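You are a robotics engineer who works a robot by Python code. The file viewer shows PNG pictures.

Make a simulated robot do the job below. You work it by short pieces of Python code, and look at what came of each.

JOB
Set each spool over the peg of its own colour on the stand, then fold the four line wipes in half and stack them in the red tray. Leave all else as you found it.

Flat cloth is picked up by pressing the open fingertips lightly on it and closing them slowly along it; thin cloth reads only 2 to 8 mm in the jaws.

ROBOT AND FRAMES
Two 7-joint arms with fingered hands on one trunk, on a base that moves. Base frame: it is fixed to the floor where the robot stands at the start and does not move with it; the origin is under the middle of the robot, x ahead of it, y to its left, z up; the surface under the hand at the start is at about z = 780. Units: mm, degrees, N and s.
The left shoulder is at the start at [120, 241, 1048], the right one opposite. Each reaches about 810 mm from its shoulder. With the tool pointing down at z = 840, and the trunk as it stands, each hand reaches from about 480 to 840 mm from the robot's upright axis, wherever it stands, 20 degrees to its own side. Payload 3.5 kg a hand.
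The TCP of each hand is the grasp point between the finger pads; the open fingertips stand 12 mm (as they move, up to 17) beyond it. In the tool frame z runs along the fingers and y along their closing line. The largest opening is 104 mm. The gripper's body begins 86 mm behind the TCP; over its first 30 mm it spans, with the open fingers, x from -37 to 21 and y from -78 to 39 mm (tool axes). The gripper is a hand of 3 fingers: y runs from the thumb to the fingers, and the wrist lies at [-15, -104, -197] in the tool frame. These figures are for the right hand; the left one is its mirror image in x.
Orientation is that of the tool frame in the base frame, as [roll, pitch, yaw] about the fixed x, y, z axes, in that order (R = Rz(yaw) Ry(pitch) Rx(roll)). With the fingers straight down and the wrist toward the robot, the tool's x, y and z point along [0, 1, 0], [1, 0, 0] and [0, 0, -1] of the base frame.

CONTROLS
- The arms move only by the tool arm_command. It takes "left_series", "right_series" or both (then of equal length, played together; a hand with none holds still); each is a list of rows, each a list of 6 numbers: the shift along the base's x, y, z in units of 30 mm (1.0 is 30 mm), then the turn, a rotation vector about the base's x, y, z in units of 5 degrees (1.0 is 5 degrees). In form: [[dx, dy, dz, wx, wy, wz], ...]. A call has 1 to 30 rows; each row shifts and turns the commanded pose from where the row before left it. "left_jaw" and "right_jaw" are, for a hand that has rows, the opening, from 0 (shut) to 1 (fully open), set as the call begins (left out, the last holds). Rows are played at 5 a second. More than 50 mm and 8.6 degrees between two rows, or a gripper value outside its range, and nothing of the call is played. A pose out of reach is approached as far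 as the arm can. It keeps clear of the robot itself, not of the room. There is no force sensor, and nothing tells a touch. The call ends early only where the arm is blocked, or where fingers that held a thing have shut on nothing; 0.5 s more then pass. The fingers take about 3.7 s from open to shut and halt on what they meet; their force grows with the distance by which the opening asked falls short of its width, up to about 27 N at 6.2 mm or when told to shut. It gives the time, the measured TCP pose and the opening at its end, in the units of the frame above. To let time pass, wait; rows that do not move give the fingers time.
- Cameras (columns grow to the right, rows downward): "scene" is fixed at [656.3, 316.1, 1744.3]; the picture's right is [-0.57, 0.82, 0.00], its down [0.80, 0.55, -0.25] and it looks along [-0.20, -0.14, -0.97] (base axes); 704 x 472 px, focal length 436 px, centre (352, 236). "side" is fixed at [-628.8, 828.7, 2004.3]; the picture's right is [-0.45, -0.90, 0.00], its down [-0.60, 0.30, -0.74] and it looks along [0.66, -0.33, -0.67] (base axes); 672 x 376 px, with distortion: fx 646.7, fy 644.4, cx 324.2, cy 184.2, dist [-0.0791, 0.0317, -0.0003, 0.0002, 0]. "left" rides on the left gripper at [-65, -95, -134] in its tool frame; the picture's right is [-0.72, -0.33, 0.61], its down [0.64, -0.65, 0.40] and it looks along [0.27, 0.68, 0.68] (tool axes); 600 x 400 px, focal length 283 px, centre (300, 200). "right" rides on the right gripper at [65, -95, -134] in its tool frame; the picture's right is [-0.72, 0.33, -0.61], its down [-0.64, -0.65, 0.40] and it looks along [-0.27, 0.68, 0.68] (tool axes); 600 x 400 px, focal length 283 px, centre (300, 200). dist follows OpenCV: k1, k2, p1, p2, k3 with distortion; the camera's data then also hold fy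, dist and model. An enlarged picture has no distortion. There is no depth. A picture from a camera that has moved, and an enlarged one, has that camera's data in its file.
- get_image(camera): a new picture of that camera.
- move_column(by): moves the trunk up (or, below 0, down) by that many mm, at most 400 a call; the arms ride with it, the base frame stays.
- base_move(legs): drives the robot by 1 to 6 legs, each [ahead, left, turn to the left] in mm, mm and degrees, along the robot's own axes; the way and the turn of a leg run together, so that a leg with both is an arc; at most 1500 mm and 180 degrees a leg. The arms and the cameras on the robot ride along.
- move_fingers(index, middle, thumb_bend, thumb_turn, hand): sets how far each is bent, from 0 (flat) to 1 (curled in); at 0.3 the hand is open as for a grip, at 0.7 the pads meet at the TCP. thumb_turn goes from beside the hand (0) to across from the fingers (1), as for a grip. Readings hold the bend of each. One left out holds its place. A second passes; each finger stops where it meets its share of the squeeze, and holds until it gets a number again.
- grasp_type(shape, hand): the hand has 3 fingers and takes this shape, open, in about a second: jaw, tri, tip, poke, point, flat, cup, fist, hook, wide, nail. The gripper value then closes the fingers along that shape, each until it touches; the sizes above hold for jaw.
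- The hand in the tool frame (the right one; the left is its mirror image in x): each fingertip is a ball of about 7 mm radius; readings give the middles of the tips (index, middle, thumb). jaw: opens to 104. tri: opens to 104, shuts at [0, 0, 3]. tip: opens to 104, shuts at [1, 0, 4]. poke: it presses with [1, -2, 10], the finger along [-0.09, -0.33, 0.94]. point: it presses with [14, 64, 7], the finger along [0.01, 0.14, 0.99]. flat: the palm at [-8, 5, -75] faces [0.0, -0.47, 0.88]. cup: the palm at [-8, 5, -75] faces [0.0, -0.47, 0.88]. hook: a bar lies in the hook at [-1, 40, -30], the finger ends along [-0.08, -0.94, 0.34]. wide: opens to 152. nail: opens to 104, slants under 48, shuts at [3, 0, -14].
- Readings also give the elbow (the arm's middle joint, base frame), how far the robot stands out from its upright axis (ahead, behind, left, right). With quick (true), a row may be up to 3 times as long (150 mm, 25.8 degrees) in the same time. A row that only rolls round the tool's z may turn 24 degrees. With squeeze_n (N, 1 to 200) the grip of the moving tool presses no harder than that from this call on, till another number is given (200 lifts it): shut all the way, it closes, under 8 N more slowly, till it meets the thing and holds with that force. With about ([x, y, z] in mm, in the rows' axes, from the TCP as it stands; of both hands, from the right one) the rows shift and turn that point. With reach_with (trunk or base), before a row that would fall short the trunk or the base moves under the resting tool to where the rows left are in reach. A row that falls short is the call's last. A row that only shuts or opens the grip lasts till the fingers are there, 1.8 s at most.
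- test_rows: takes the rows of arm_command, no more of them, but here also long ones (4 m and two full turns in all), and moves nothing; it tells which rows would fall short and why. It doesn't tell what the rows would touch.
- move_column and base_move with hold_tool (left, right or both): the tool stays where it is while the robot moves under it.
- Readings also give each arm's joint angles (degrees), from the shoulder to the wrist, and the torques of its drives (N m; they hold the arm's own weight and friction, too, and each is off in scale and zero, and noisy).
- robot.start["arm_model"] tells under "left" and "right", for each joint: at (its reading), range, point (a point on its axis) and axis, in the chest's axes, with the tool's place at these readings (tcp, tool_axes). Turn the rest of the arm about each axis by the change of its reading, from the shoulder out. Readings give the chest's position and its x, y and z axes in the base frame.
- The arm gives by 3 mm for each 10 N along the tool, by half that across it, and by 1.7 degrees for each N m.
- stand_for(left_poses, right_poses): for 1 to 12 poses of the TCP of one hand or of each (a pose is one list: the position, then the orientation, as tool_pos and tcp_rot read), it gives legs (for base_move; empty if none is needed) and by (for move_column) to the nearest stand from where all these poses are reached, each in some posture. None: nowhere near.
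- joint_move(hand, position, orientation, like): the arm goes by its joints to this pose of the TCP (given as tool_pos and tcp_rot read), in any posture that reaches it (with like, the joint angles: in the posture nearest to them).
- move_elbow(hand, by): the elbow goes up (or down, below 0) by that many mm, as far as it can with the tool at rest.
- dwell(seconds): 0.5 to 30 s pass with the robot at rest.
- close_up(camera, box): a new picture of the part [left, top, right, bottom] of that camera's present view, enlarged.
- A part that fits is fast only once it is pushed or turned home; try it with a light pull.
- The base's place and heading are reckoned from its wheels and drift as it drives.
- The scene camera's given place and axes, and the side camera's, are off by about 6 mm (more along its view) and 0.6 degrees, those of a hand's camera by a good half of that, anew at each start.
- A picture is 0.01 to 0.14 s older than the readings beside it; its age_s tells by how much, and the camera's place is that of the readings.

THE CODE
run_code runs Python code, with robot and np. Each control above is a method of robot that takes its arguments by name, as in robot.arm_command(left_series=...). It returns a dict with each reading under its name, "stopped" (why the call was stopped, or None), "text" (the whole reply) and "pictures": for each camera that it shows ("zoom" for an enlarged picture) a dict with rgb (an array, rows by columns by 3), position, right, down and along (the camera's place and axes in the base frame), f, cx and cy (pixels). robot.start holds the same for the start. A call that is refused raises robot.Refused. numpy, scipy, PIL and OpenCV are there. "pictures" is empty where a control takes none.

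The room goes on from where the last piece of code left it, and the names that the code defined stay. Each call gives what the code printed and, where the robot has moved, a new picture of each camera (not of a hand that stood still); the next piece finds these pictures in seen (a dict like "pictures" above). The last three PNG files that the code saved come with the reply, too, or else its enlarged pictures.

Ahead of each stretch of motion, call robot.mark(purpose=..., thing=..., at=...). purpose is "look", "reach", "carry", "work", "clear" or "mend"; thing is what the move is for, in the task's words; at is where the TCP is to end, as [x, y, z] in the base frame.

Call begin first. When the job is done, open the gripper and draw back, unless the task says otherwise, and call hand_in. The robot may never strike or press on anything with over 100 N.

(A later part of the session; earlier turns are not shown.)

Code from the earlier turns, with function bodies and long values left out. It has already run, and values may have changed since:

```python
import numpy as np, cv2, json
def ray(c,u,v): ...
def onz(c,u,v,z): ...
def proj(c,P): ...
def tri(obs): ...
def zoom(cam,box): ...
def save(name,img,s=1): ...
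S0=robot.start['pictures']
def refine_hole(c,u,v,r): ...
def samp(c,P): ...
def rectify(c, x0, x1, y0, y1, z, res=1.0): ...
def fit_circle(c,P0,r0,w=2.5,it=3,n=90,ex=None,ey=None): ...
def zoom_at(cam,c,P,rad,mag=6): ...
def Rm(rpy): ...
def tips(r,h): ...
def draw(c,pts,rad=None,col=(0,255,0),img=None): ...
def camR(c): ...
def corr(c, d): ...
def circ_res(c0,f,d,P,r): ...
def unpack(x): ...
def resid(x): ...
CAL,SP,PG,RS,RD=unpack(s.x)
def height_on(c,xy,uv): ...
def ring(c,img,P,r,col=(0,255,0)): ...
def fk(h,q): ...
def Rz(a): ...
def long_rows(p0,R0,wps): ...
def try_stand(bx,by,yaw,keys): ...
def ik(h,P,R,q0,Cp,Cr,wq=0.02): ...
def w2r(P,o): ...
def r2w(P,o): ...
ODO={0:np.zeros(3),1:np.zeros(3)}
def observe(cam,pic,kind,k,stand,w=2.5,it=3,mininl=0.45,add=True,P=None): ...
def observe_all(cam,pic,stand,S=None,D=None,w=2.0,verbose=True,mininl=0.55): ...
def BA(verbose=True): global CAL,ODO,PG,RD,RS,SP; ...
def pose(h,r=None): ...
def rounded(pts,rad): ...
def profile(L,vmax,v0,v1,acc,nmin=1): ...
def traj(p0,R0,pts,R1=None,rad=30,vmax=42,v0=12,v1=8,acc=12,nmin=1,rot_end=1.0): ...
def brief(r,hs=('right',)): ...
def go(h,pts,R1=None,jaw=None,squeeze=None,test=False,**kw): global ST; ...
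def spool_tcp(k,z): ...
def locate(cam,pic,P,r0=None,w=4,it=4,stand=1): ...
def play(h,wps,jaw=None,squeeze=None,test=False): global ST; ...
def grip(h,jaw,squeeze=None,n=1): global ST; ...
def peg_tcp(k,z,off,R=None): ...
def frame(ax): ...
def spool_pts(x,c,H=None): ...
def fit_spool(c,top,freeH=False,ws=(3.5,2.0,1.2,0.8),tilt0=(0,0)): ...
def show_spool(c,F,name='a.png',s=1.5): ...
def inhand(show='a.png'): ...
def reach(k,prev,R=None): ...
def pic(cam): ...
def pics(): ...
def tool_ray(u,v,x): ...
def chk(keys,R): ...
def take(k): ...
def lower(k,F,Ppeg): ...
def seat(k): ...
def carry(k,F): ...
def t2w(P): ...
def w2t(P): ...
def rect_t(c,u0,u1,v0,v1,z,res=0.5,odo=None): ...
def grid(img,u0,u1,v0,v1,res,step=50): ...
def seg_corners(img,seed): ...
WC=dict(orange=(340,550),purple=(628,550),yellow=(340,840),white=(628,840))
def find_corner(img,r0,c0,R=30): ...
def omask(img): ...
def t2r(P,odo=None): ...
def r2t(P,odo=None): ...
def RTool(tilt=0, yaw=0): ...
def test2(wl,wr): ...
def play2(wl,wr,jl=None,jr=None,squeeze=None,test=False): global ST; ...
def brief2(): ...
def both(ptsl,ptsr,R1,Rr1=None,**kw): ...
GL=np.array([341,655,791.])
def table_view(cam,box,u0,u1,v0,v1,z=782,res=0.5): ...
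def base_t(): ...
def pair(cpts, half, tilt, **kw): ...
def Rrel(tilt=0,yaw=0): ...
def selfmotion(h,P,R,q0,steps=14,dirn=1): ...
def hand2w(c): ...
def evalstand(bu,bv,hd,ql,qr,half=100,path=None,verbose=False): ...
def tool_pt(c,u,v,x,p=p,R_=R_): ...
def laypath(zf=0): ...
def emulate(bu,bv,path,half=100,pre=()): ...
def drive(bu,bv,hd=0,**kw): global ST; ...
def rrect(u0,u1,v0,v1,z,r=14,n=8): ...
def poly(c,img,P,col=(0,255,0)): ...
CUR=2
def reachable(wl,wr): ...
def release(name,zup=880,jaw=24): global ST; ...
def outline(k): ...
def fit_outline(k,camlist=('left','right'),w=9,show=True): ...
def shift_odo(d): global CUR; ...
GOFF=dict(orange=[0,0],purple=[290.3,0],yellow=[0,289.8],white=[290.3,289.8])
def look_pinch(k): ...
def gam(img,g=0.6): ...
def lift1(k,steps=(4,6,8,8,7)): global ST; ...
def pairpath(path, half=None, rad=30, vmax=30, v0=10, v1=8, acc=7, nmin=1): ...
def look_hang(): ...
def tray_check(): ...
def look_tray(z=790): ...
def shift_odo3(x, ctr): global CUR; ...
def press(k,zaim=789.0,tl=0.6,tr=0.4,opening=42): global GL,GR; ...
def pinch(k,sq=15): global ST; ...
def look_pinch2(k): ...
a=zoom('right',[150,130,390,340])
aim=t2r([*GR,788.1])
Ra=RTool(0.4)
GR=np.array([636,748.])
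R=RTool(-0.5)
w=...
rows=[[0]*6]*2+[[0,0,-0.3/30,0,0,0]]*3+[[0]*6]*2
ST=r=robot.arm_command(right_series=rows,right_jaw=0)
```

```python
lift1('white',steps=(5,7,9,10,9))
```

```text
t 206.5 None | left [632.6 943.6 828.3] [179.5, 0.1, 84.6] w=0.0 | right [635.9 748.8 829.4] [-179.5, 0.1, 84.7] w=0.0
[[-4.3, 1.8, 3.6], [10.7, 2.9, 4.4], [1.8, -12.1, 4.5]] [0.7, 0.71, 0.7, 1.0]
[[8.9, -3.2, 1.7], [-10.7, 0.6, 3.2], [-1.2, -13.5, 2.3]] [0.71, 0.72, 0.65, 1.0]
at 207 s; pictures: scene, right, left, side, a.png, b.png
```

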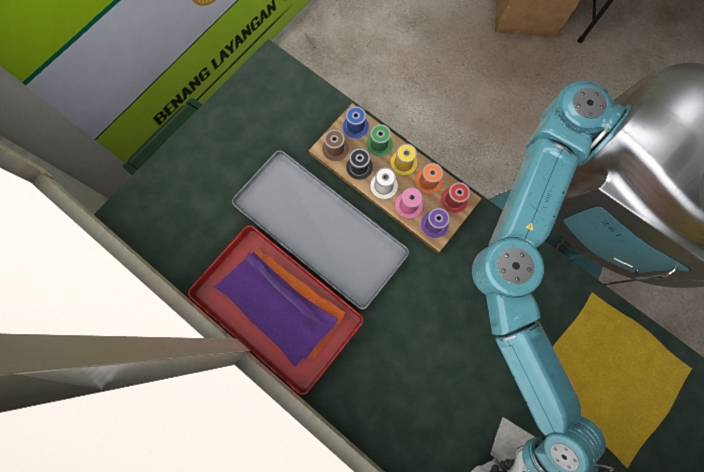

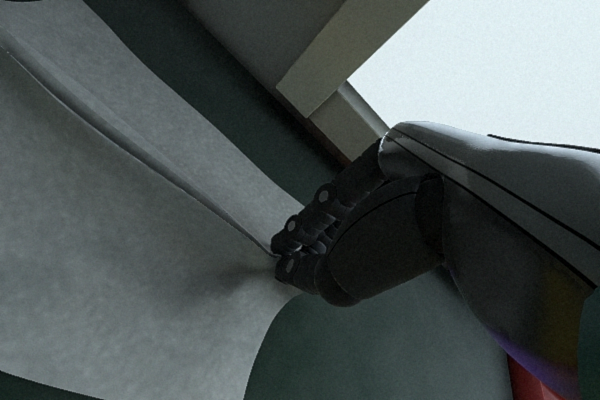

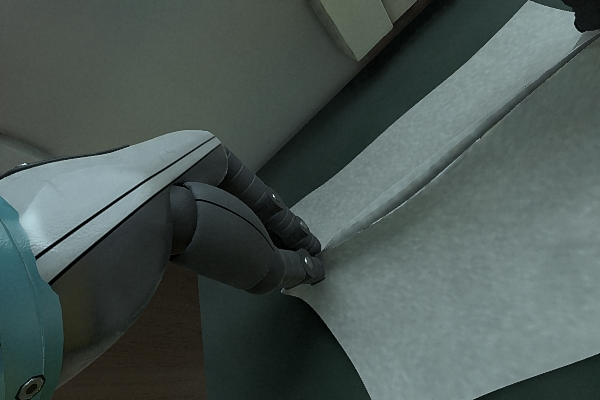

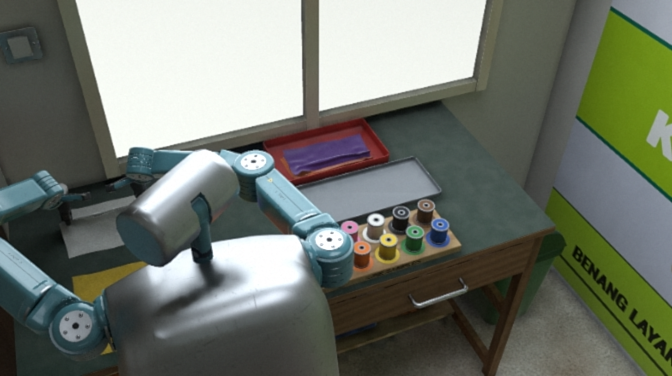

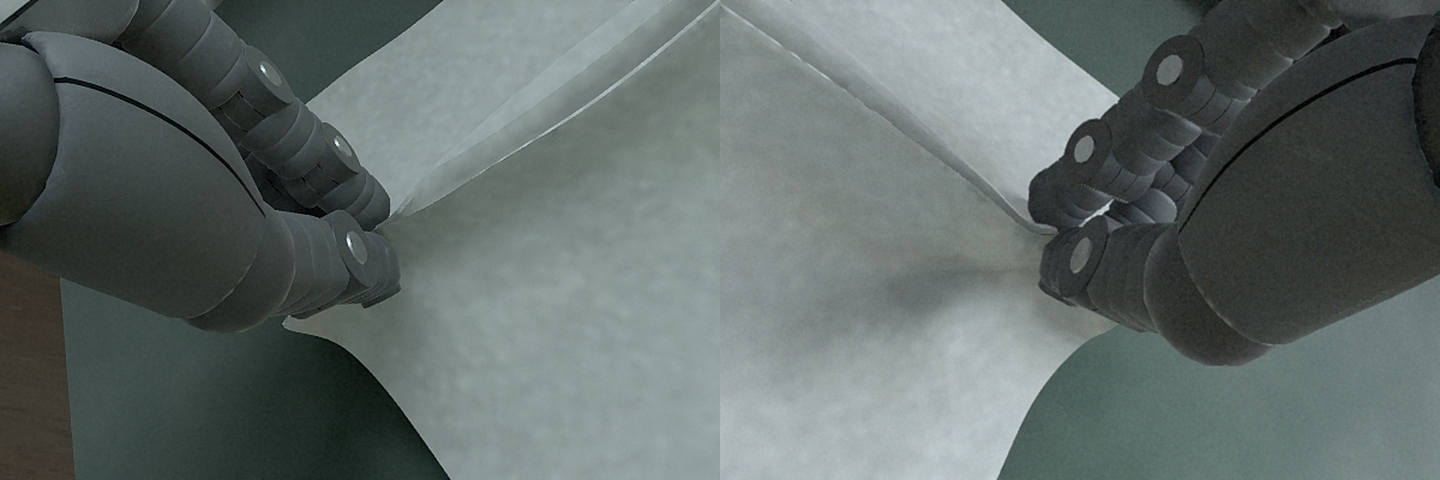

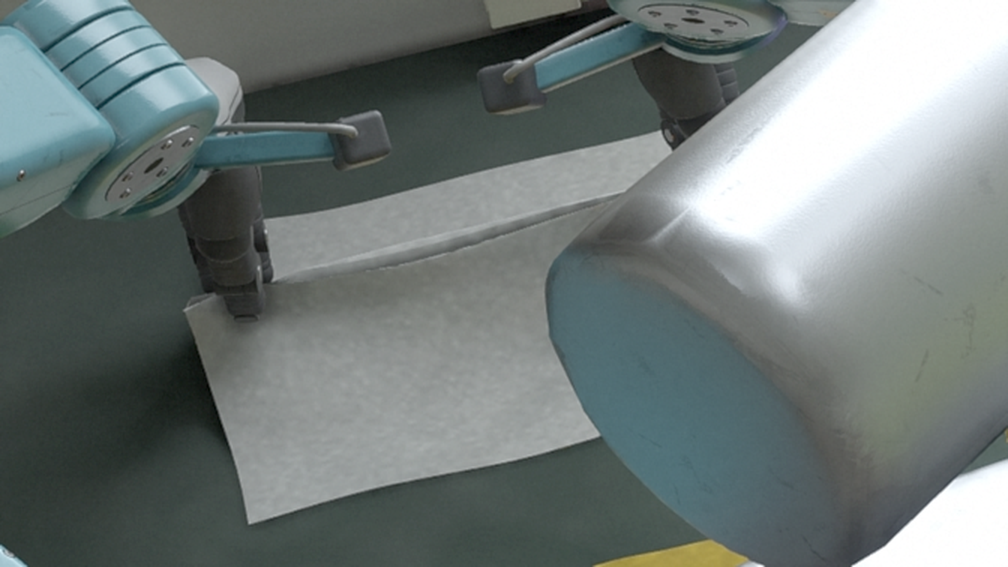

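```python
HALF=97.5
wl,wr=pairpath([([634,846,905],5,(-1.5,0)),([668,846,962],14,(-1.5,0))],rad=25,vmax=26,v0=10,v1=8,acc=6)
assert reachable(wl,wr)
r=play2(wl,wr)
robot.mark(purpose='carry',thing='white line wipe',at=list(t2r([630,108,812])))
r=drive(-40,40)
tray_check(); csd=look_hang()
save('c.png',gam(np.hstack([pic('left')['rgb'],pic('right')['rgb']]),0.7),1.3)
```

```text
8 rows: every row is in reach
t 208.4 None | left [666.5 943.7 961.8] [166.1, 0.0, 84.7] w=0.0 | right [669.9 747.8 961.9] [166.3, 0.0, 84.1] w=0.0
t 212.3 None | left [671.1 295.6 961.7] [166.1, -0.1, 84.5] w=0.0 | right [673.6 100.3 961.6] [166.3, -0.1, 83.9] w=0.0
base (array([-35.99670156,  34.23650905]), np.float64(-0.1398316219429595))
at 212 s; pictures: scene, right, left, side, a.png, b.png, c.png
```

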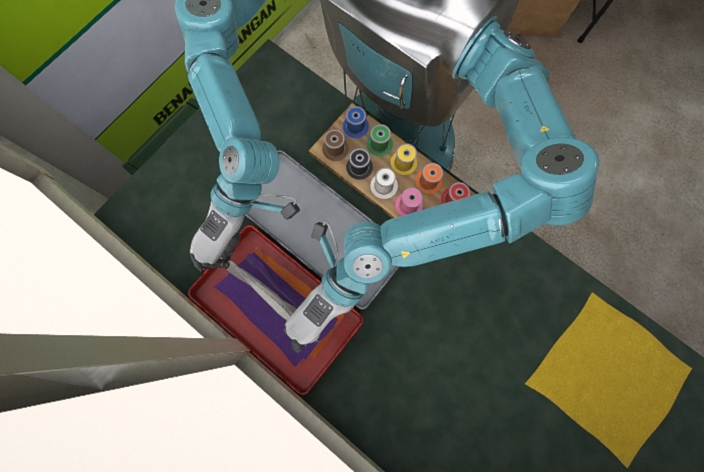

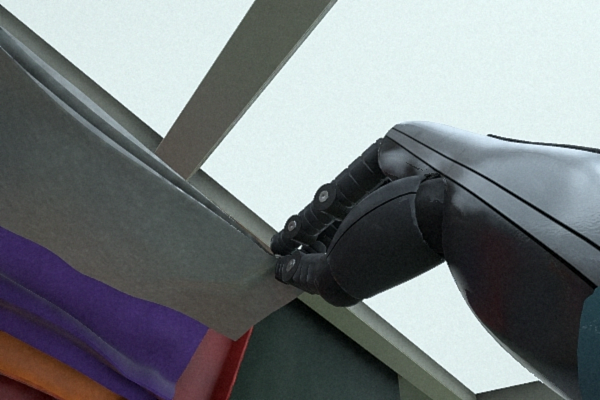

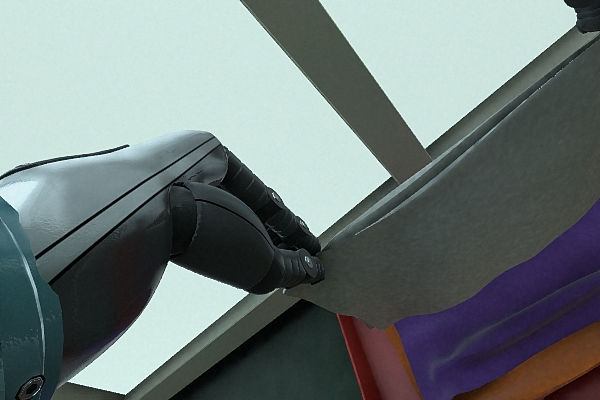

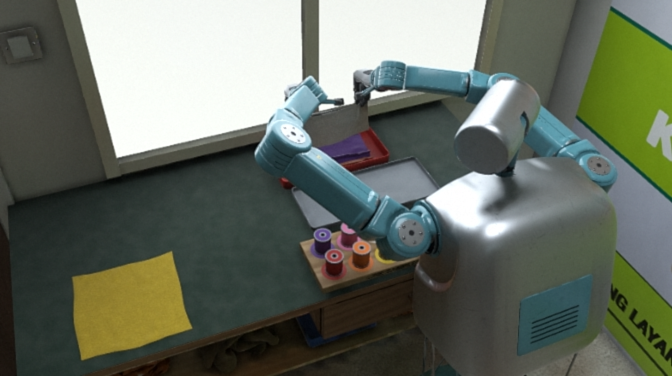

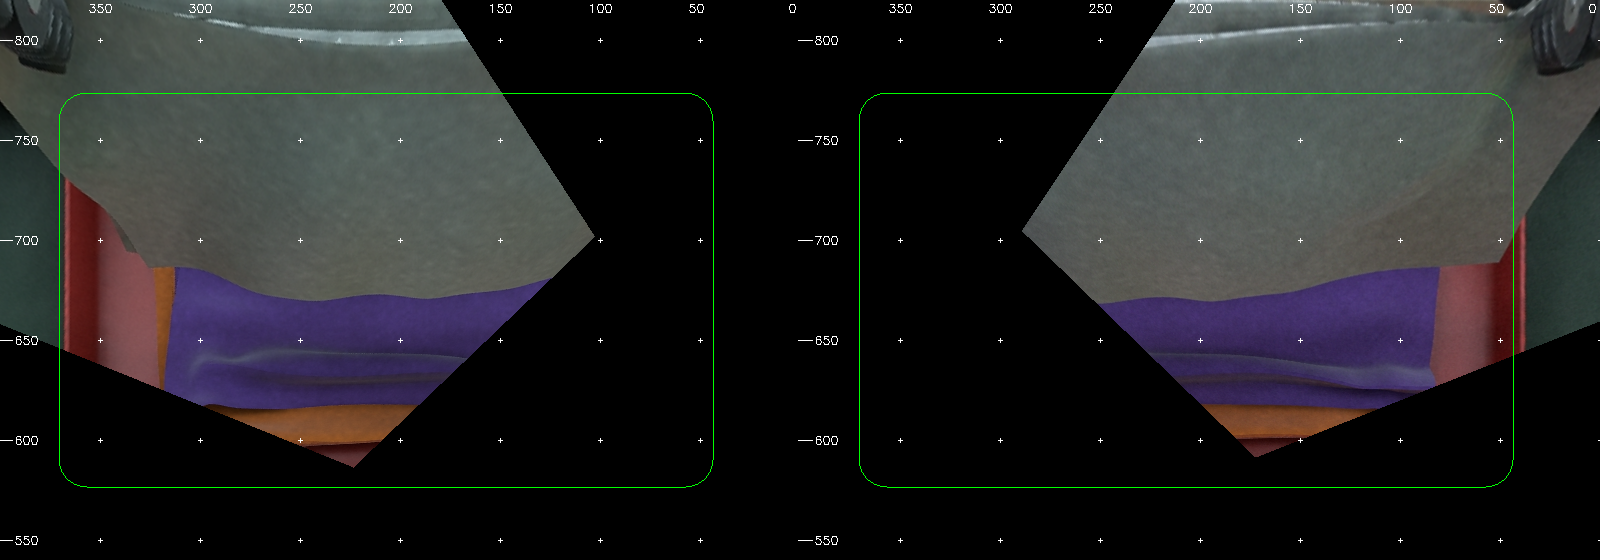

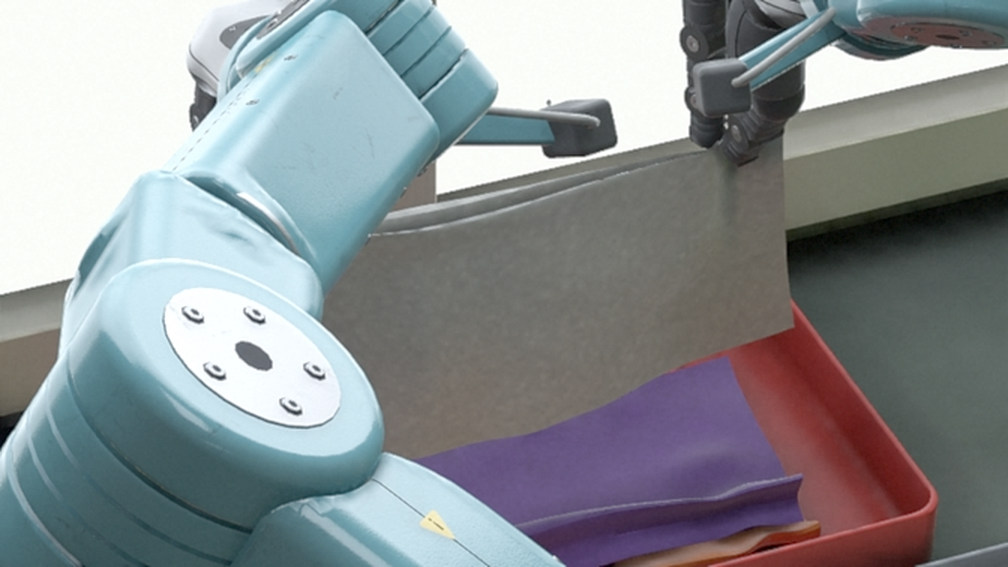

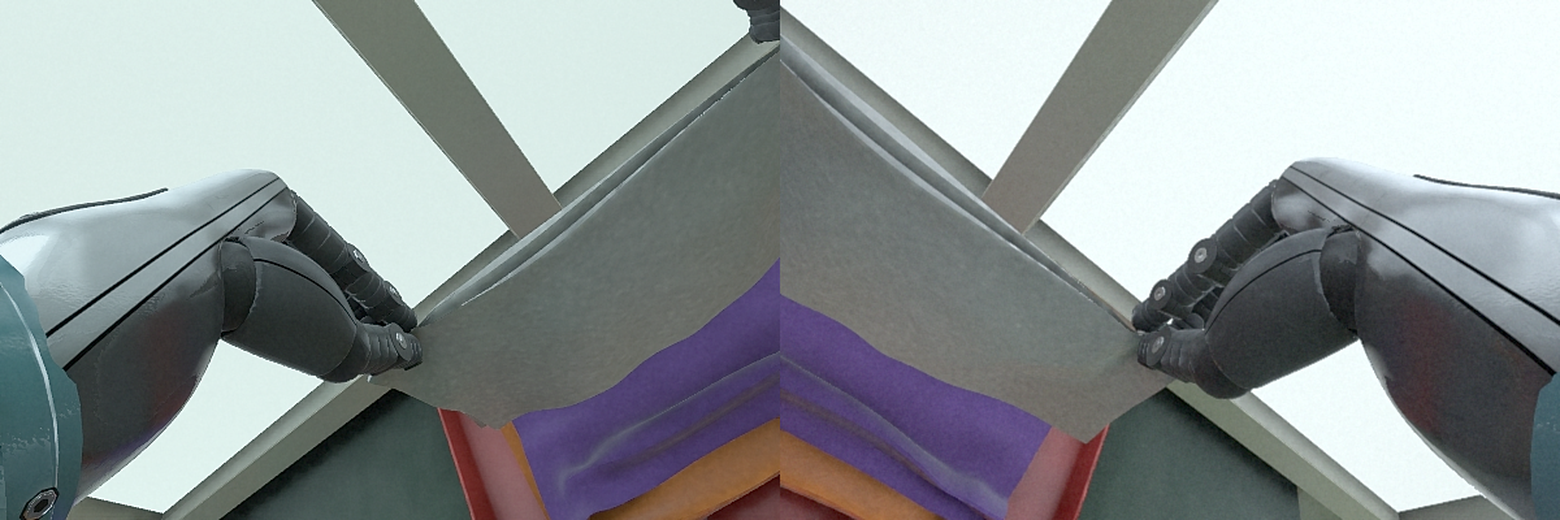

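```python
shift_odo([2,-4])
cR=hand2w(corr(seen['right'],CAL['right'])); cL=hand2w(corr(seen['left'],CAL['left']))
p,e=tri([(csd,794/1.5,326/1.5),(cR,235,341)]);print(w2t(p).round(1),np.round(e,1))
def on_u(c,uv,u):
    o,d=ray(c,*uv);o=w2t(o);d=w2t(d);return (o+d*(u-o[0])/d[0]).round(1)
brief2()
# lower edge from the two hand cameras (stereo along the edge)
def edge_pts(c,side):
    img=c['rgb'].astype(float); m=(img[...,2]-img[...,1]>18)&(img[...,0]>img[...,1])
    pts=[]
    for x in (range(410,596,6) if side=='left' else range(4,200,6)):
        ys=np.where(m[150:,x])[0]
        if len(ys): pts.append((x+.5,ys[0]+150))
    return pts
eL=edge_pts(cL,'left');eR=edge_pts(cR,'right')
for u in(645,655,665,675):
    A=np.array([on_u(cL,q,u) for q in eL]);B=np.array([on_u(cR,q,u) for q in eR])
    vs=[280,240,200,160,120,90]
    print(u,np.interp(vs,A[::-1,1],A[::-1,2],left=np.nan,right=np.nan).round(0),np.interp(vs,B[::-1,1],B[::-1,2],left=np.nan,right=np.nan).round(0))
for u in (655,665,675): print(on_u(cL,(386,330),u),on_u(cL,(372,329),u))
cs_=corr(zoom('scene',[200,240,340,360]),CAL['scene']);save('a.png',cs_['rgb'],1.5)
```

```text
[667.   71.5 851. ] [0.1 0.1]
t 212.3 None | left [669.1 299.6 961.7] [166.1, -0.1, 84.5] w=0.0 | right [671.6 104.2 961.6] [166.3, -0.1, 83.9] w=0.0
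645 [880. 860. 862. 874.  nan  nan] [ nan  nan 863. 870. 887.  nan]
655 [856. 841. 842. 851.  nan  nan] [ nan 840. 841. 850. 867.  nan]
665 [834. 821. 823. 830.  nan  nan] [ nan 820. 820. 829. 848.  nan]
675 [811. 801. 804. 810.  nan  nan] [ nan 802. 799. 809. 829.  nan]
[655.  307.7 865.8] [655.  313.3 877.1]
[665.  314.1 847.9] [665.  320.2 860.2]
[675.  320.5 830. ] [675.  327.1 843.3]
at 212 s; pictures: a.png
```

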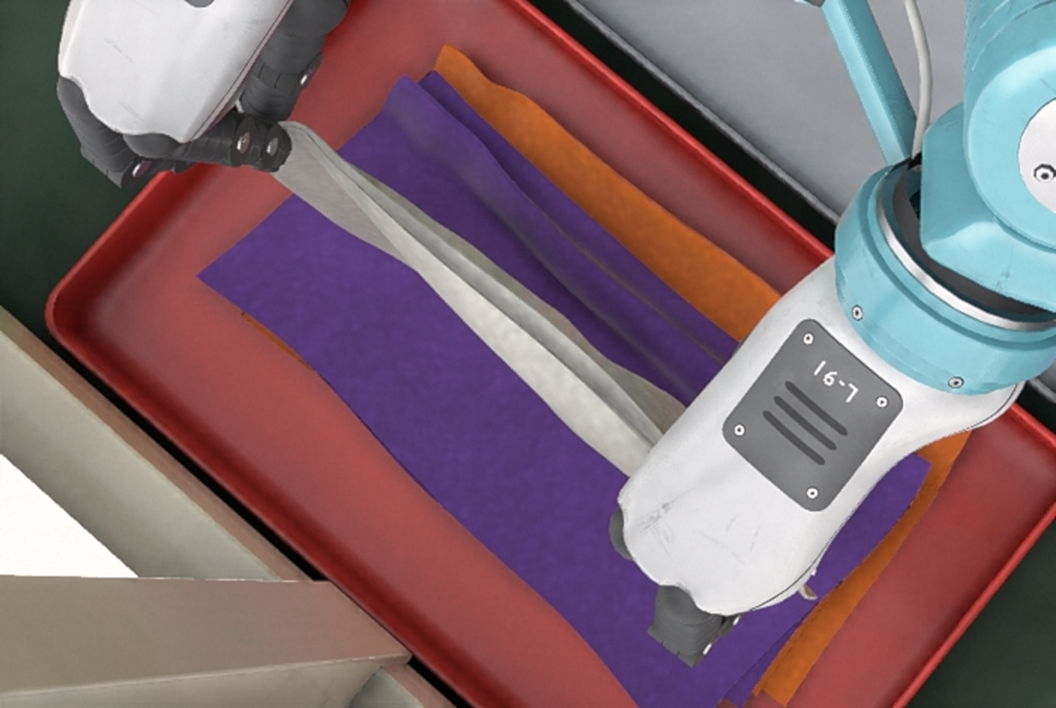

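```python
TV=209
wl,wr=pairpath([([744,TV,950],26,(-2,0)),([751,TV,916],28,(-2,0)),([717,TV,893],25,(-2,0)),([672,TV,851],19,(-2,0)),([634,TV,816],14,(-2,0))],rad=[30,14,20,20],vmax=26,v1=7,acc=6)
assert reachable(wl,wr)
r=play2(wl,wr)
look_tray(796)
```

```text
13 rows: every row is in reach
t 215.4 None | left [631.8 306.9 815.5] [166.1, 0.2, 84.7] w=0.0 | right [635.9 112.2 815.6] [166.2, 0.0, 84.5] w=0.0
at 215 s; pictures: scene, right, left, side, a.png, b.png, c.png
```

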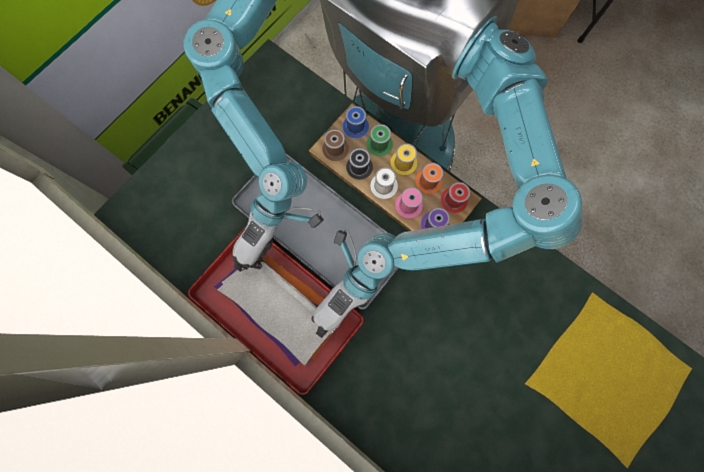

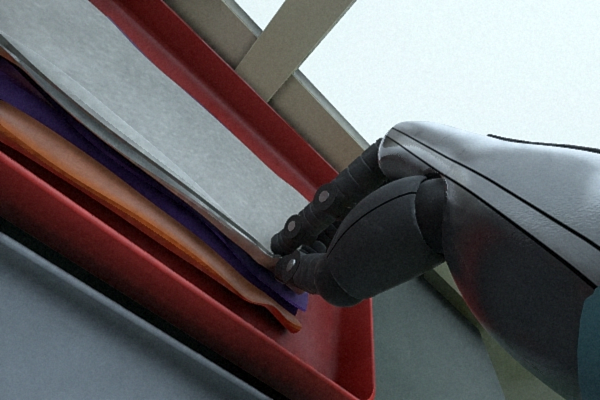

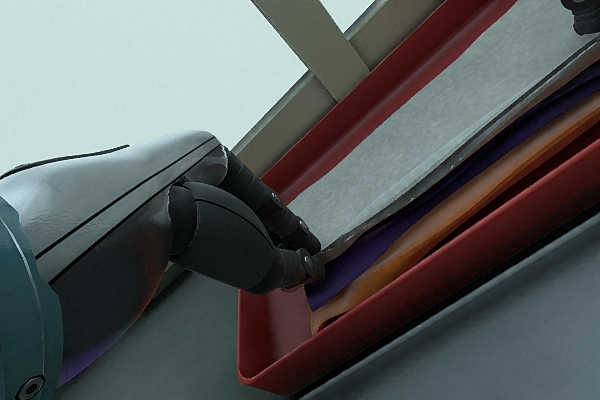

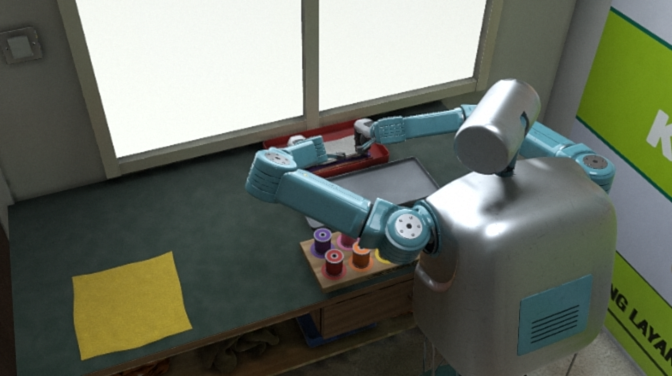

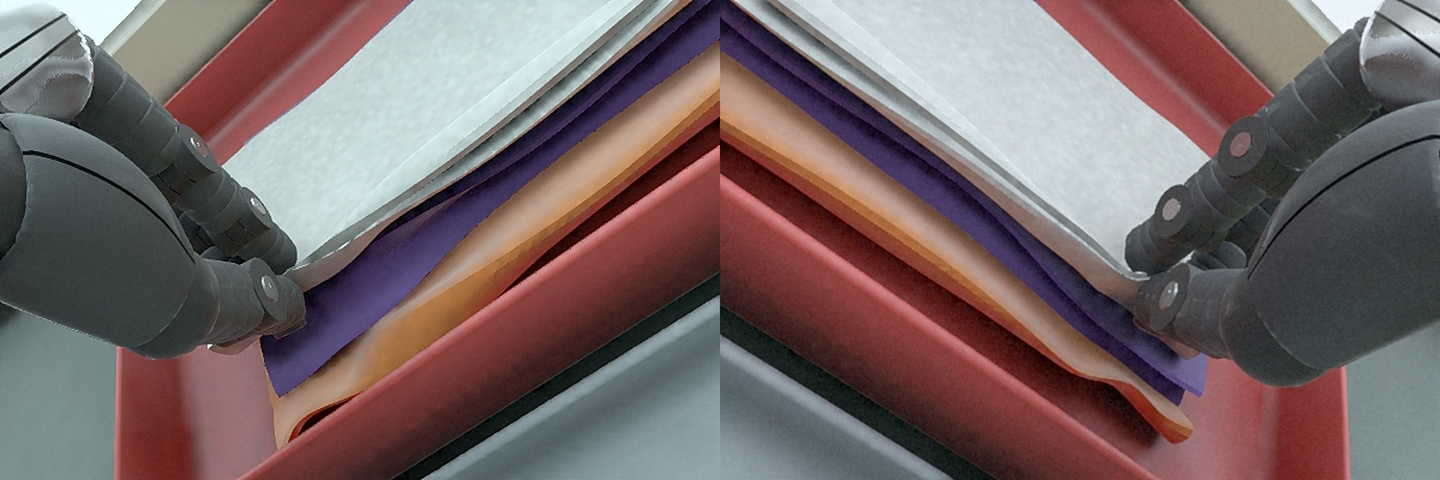

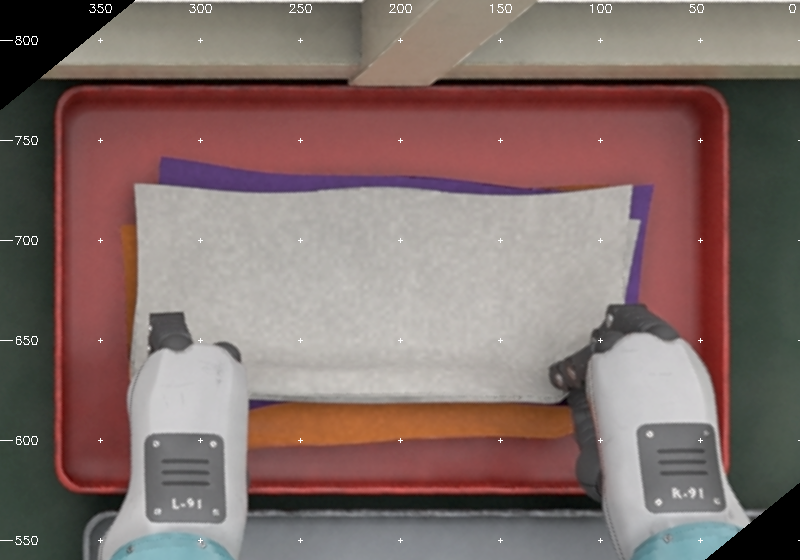

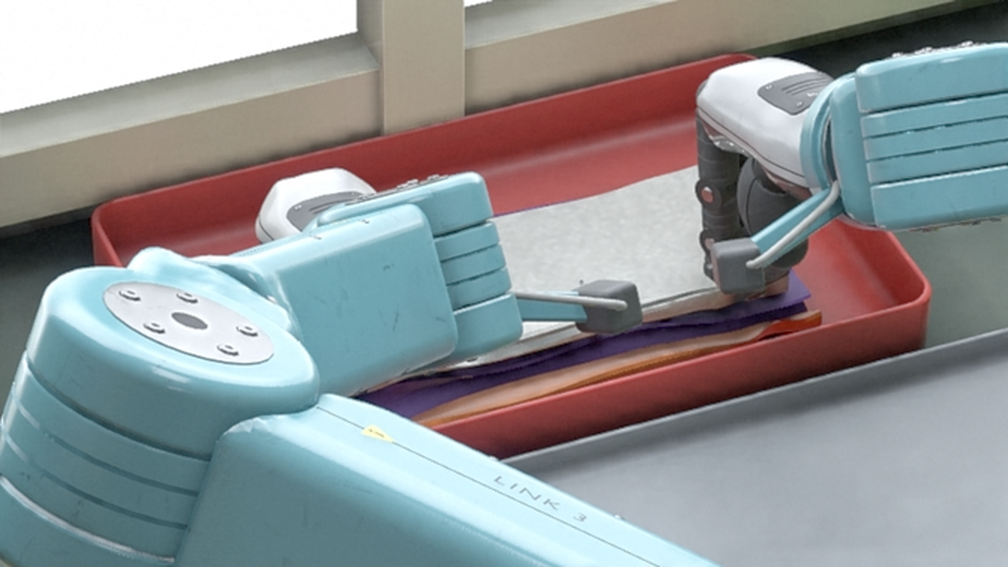

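```python
release('white',jaw=26)
wl,wr=pairpath([([627,TV,828],11,(-1,0)),([623,TV,848],5),([626,TV,868],0.2,(2,0))],half=99,rad=10,vmax=16,v0=6,v1=9,acc=4)
assert reachable(wl,wr)
play2(wl,wr,jl=42/104,jr=42/104)
a=zoom('left',[250,130,600,400]);b=zoom('right',[0,130,350,400]);save('c.png',gam(np.hstack([a['rgb'],b['rgb']]),0.7),1.3)
```

```text
t 217.1 None | left [631.9 306.9 815.7] [166.1, 0.2, 84.7] w=24.3 | right [635.9 111.7 815.7] [166.2, 0.0, 84.5] w=26.4
6 rows: every row is in reach
t 218.7 None | left [627.5 307.  867.5] [179.8, -0.3, 84.2] w=39.4 | right [623.5 109.9 867.9] [179.7, -0.2, 84.6] w=41.1
at 219 s; pictures: scene, right, left, side, c.png
```

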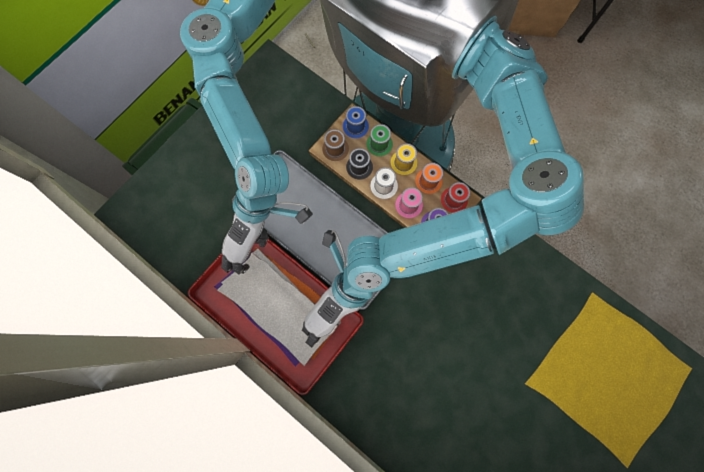

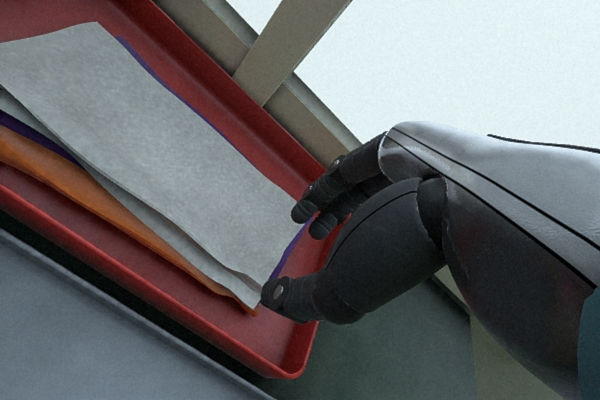

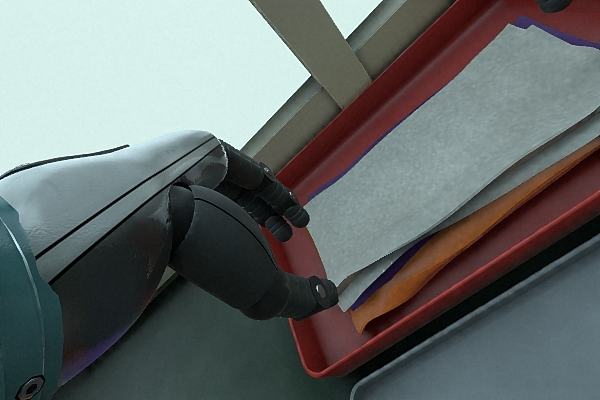

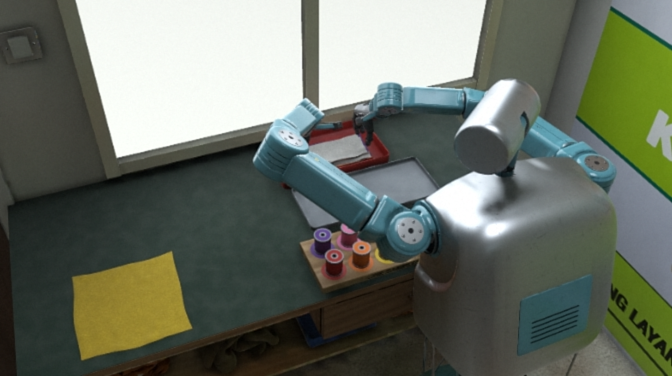

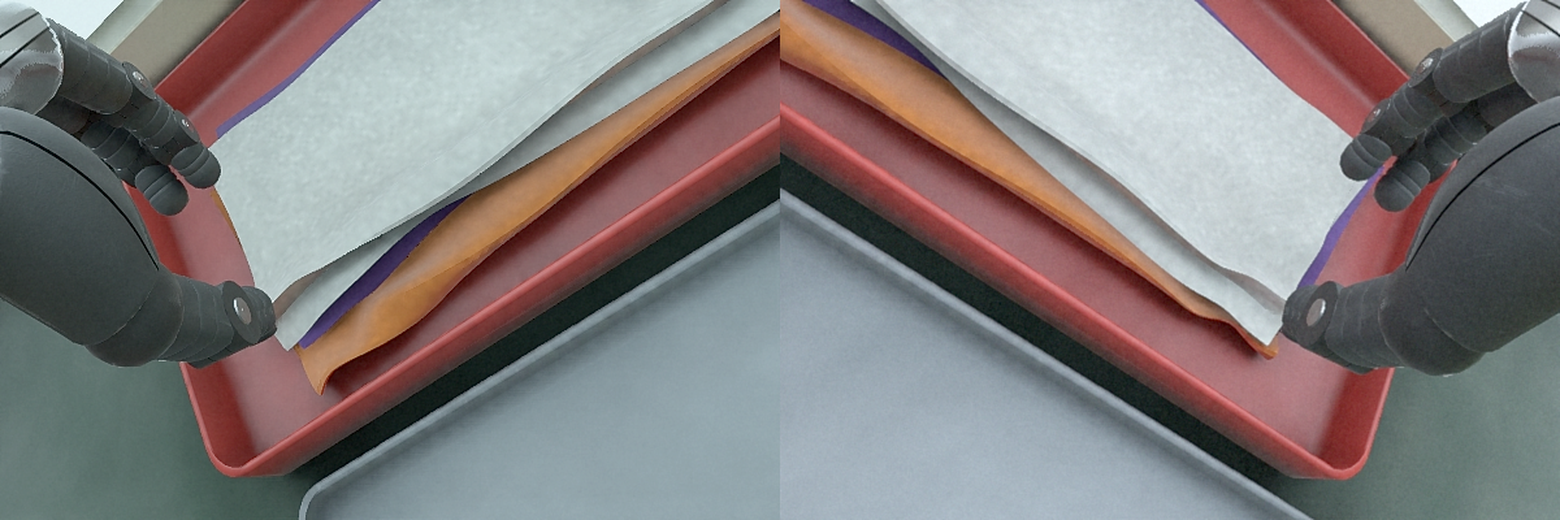

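```python
robot.mark(purpose='reach',thing='yellow line wipe',at=list(t2r([338,745,791])))
r=drive(-318,672)
o=fit_outline('yellow',w=12)
save('b.png',gam(table_view('scene',[180,215,372,402],540,820,0,400,798),0.8))
save('c.png',gam(zoom('side',[255,110,395,195])['rgb'],0.7),1.5)
```

```text
t 222.6 None | left [338.5 954.2 868. ] [179.7, -0.3, 84.8] w=39.4 | right [336.  756.7 868. ] [179.6, -0.2, 85.0] w=41.1
base (array([-323.28052166,  677.67465528]), np.float64(0.6601683780570403))
left outline offset [-0.45 -0.63 -0.34] n 179 of 178
right outline offset [-0.23 -0.94 -0.16] n 164 of 175
at 223 s; pictures: scene, right, left, side, a.png, b.png, c.png
```

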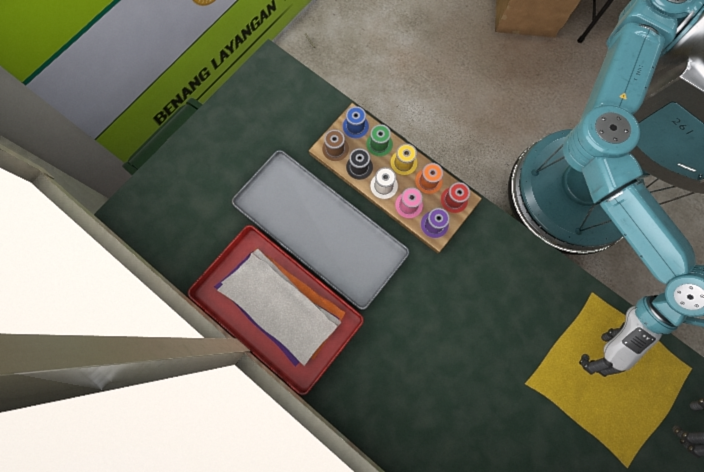

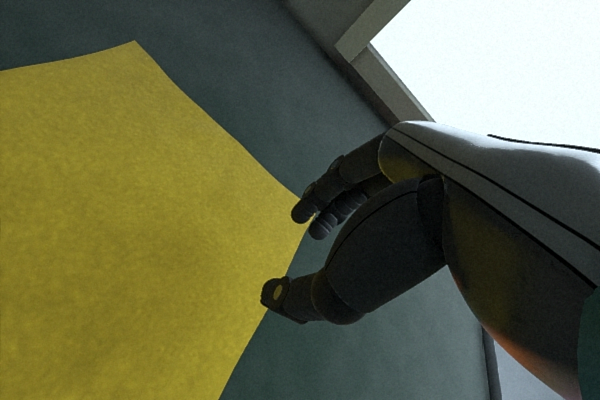

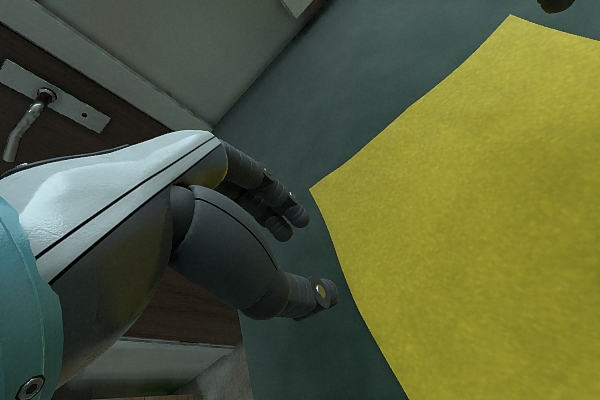

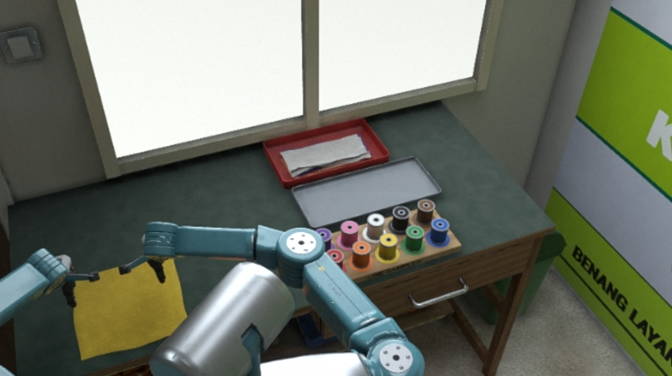

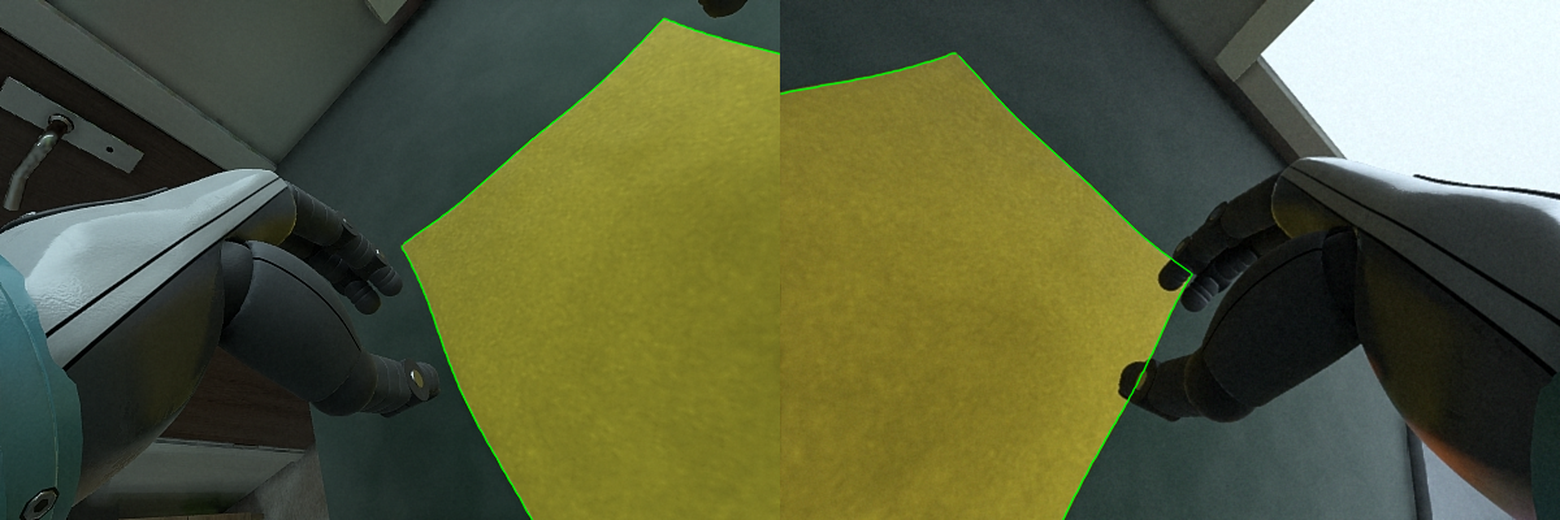

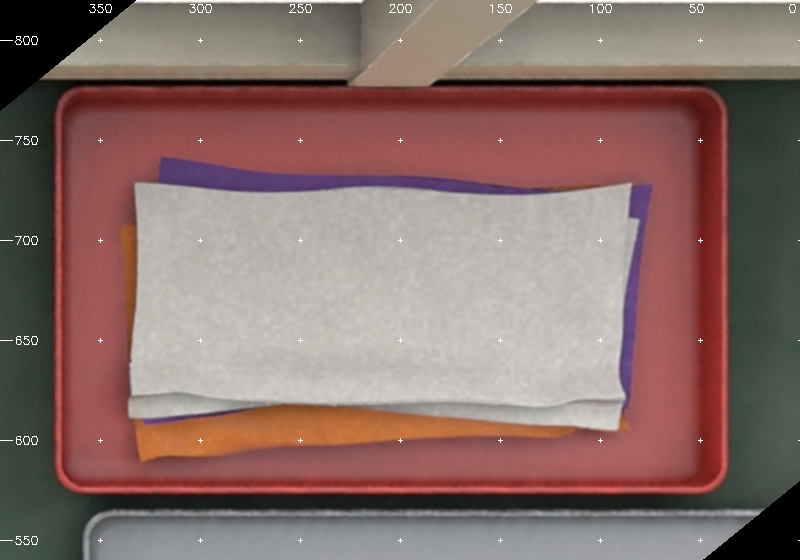

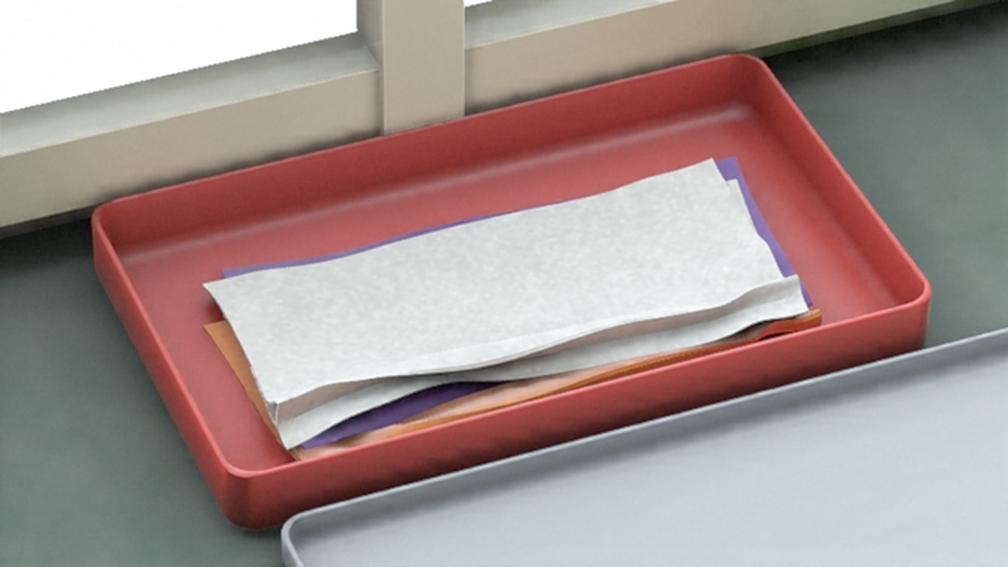

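```python
shift_odo3((o['left']+o['right'])/2,outline('yellow').mean(0)[:2])
def press(k,zl=789.0,zr=789.9,tl=0.6,tr=-0.35):
    global GL,GR
    GL=np.array([342.5,653.5])+GOFF[k]; GR=np.array([339.0,455])+GOFF[k]; RL_,RR_=RTool(tl),RTool(tr)
    robot.mark(purpose='reach',thing=k+' line wipe',at=list(t2r([*GR,791])))
    z0=min(pose('left')[0][2],pose('right')[0][2])
    wl,wr=both([t2r([*GL,max(z0-30,812)]),t2r([*GL,800])],[t2r([*GR,max(z0-30,812)]),t2r([*GR,800])],RL_,RR_,rad=15,vmax=26,v0=10,v1=9,acc=7)
    for a,b in zip((795,792,790,zl),(795,792,790.6,zr)): wl.append((t2r([*GL,a]),RL_));wr.append((t2r([*GR,b]),RR_))
    assert reachable(wl,wr)
    r=play2(wl,wr)
    for h in('left','right'): print(r[h+'_fingertips'],r2t(tips(r,h)).round(1).tolist())
press('yellow'); pinch('yellow'); look_pinch2('yellow')
cc=corr(S0['scene'],CAL['scene']); u,v=WC['yellow']; c=corr(zoom_at('scene',cc,t2w([u,v,782]),185),CAL['scene'])
img=grid(rect_t(c,u-145,u+145,v-145,v+145,782,0.5),u-145,u+145,v-145,v+145,0.5); P=outline('yellow')
cv2.polylines(img,[np.stack([(v+145-P[:,1])*2,(u+145-P[:,0])*2],1).astype(np.int32)],True,(0,255,0),1); save('c.png',img)
```

```text
9 rows: every row is in reach
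t 224.6 None | left [342.1 943.5 792.6] [179.4, 0.1, 84.4] w=40.0 | right [339.1 745.6 792.3] [-180.0, -0.3, 84.5] w=41.5
[[-5.8, 28.5, 3.8], [10.2, 28.1, 4.2], [0.1, -29.6, 3.4]] [[370.7, 937.7, 789.1], [370.3, 953.7, 788.7], [312.6, 943.5, 788.9]]
[[6.3, 27.9, 3.6], [-11.6, 28.4, 3.6], [0.5, -28.6, 3.1]] [[367.0, 752.0, 788.7], [367.5, 734.1, 788.6], [310.5, 746.0, 789.2]]
t 228.6 None | left [342.8 942.6 792.5] [179.1, 0.1, 84.3] w=0.0 | right [338.5 746.8 793.3] [-179.8, -0.2, 84.6] w=0.0
[[-6.8, 6.2, 4.0], [9.8, 3.2, 4.3], [-0.8, -7.9, 3.4]] [0.7, 0.71, 0.7, 1.0]
[[3.1, 3.0, 4.7], [-9.1, 1.8, 3.0], [-1.0, -9.7, 3.0]] [0.7, 0.71, 0.68, 1.0]
at 229 s; pictures: scene, right, left, side, a.png, b.png, c.png
```

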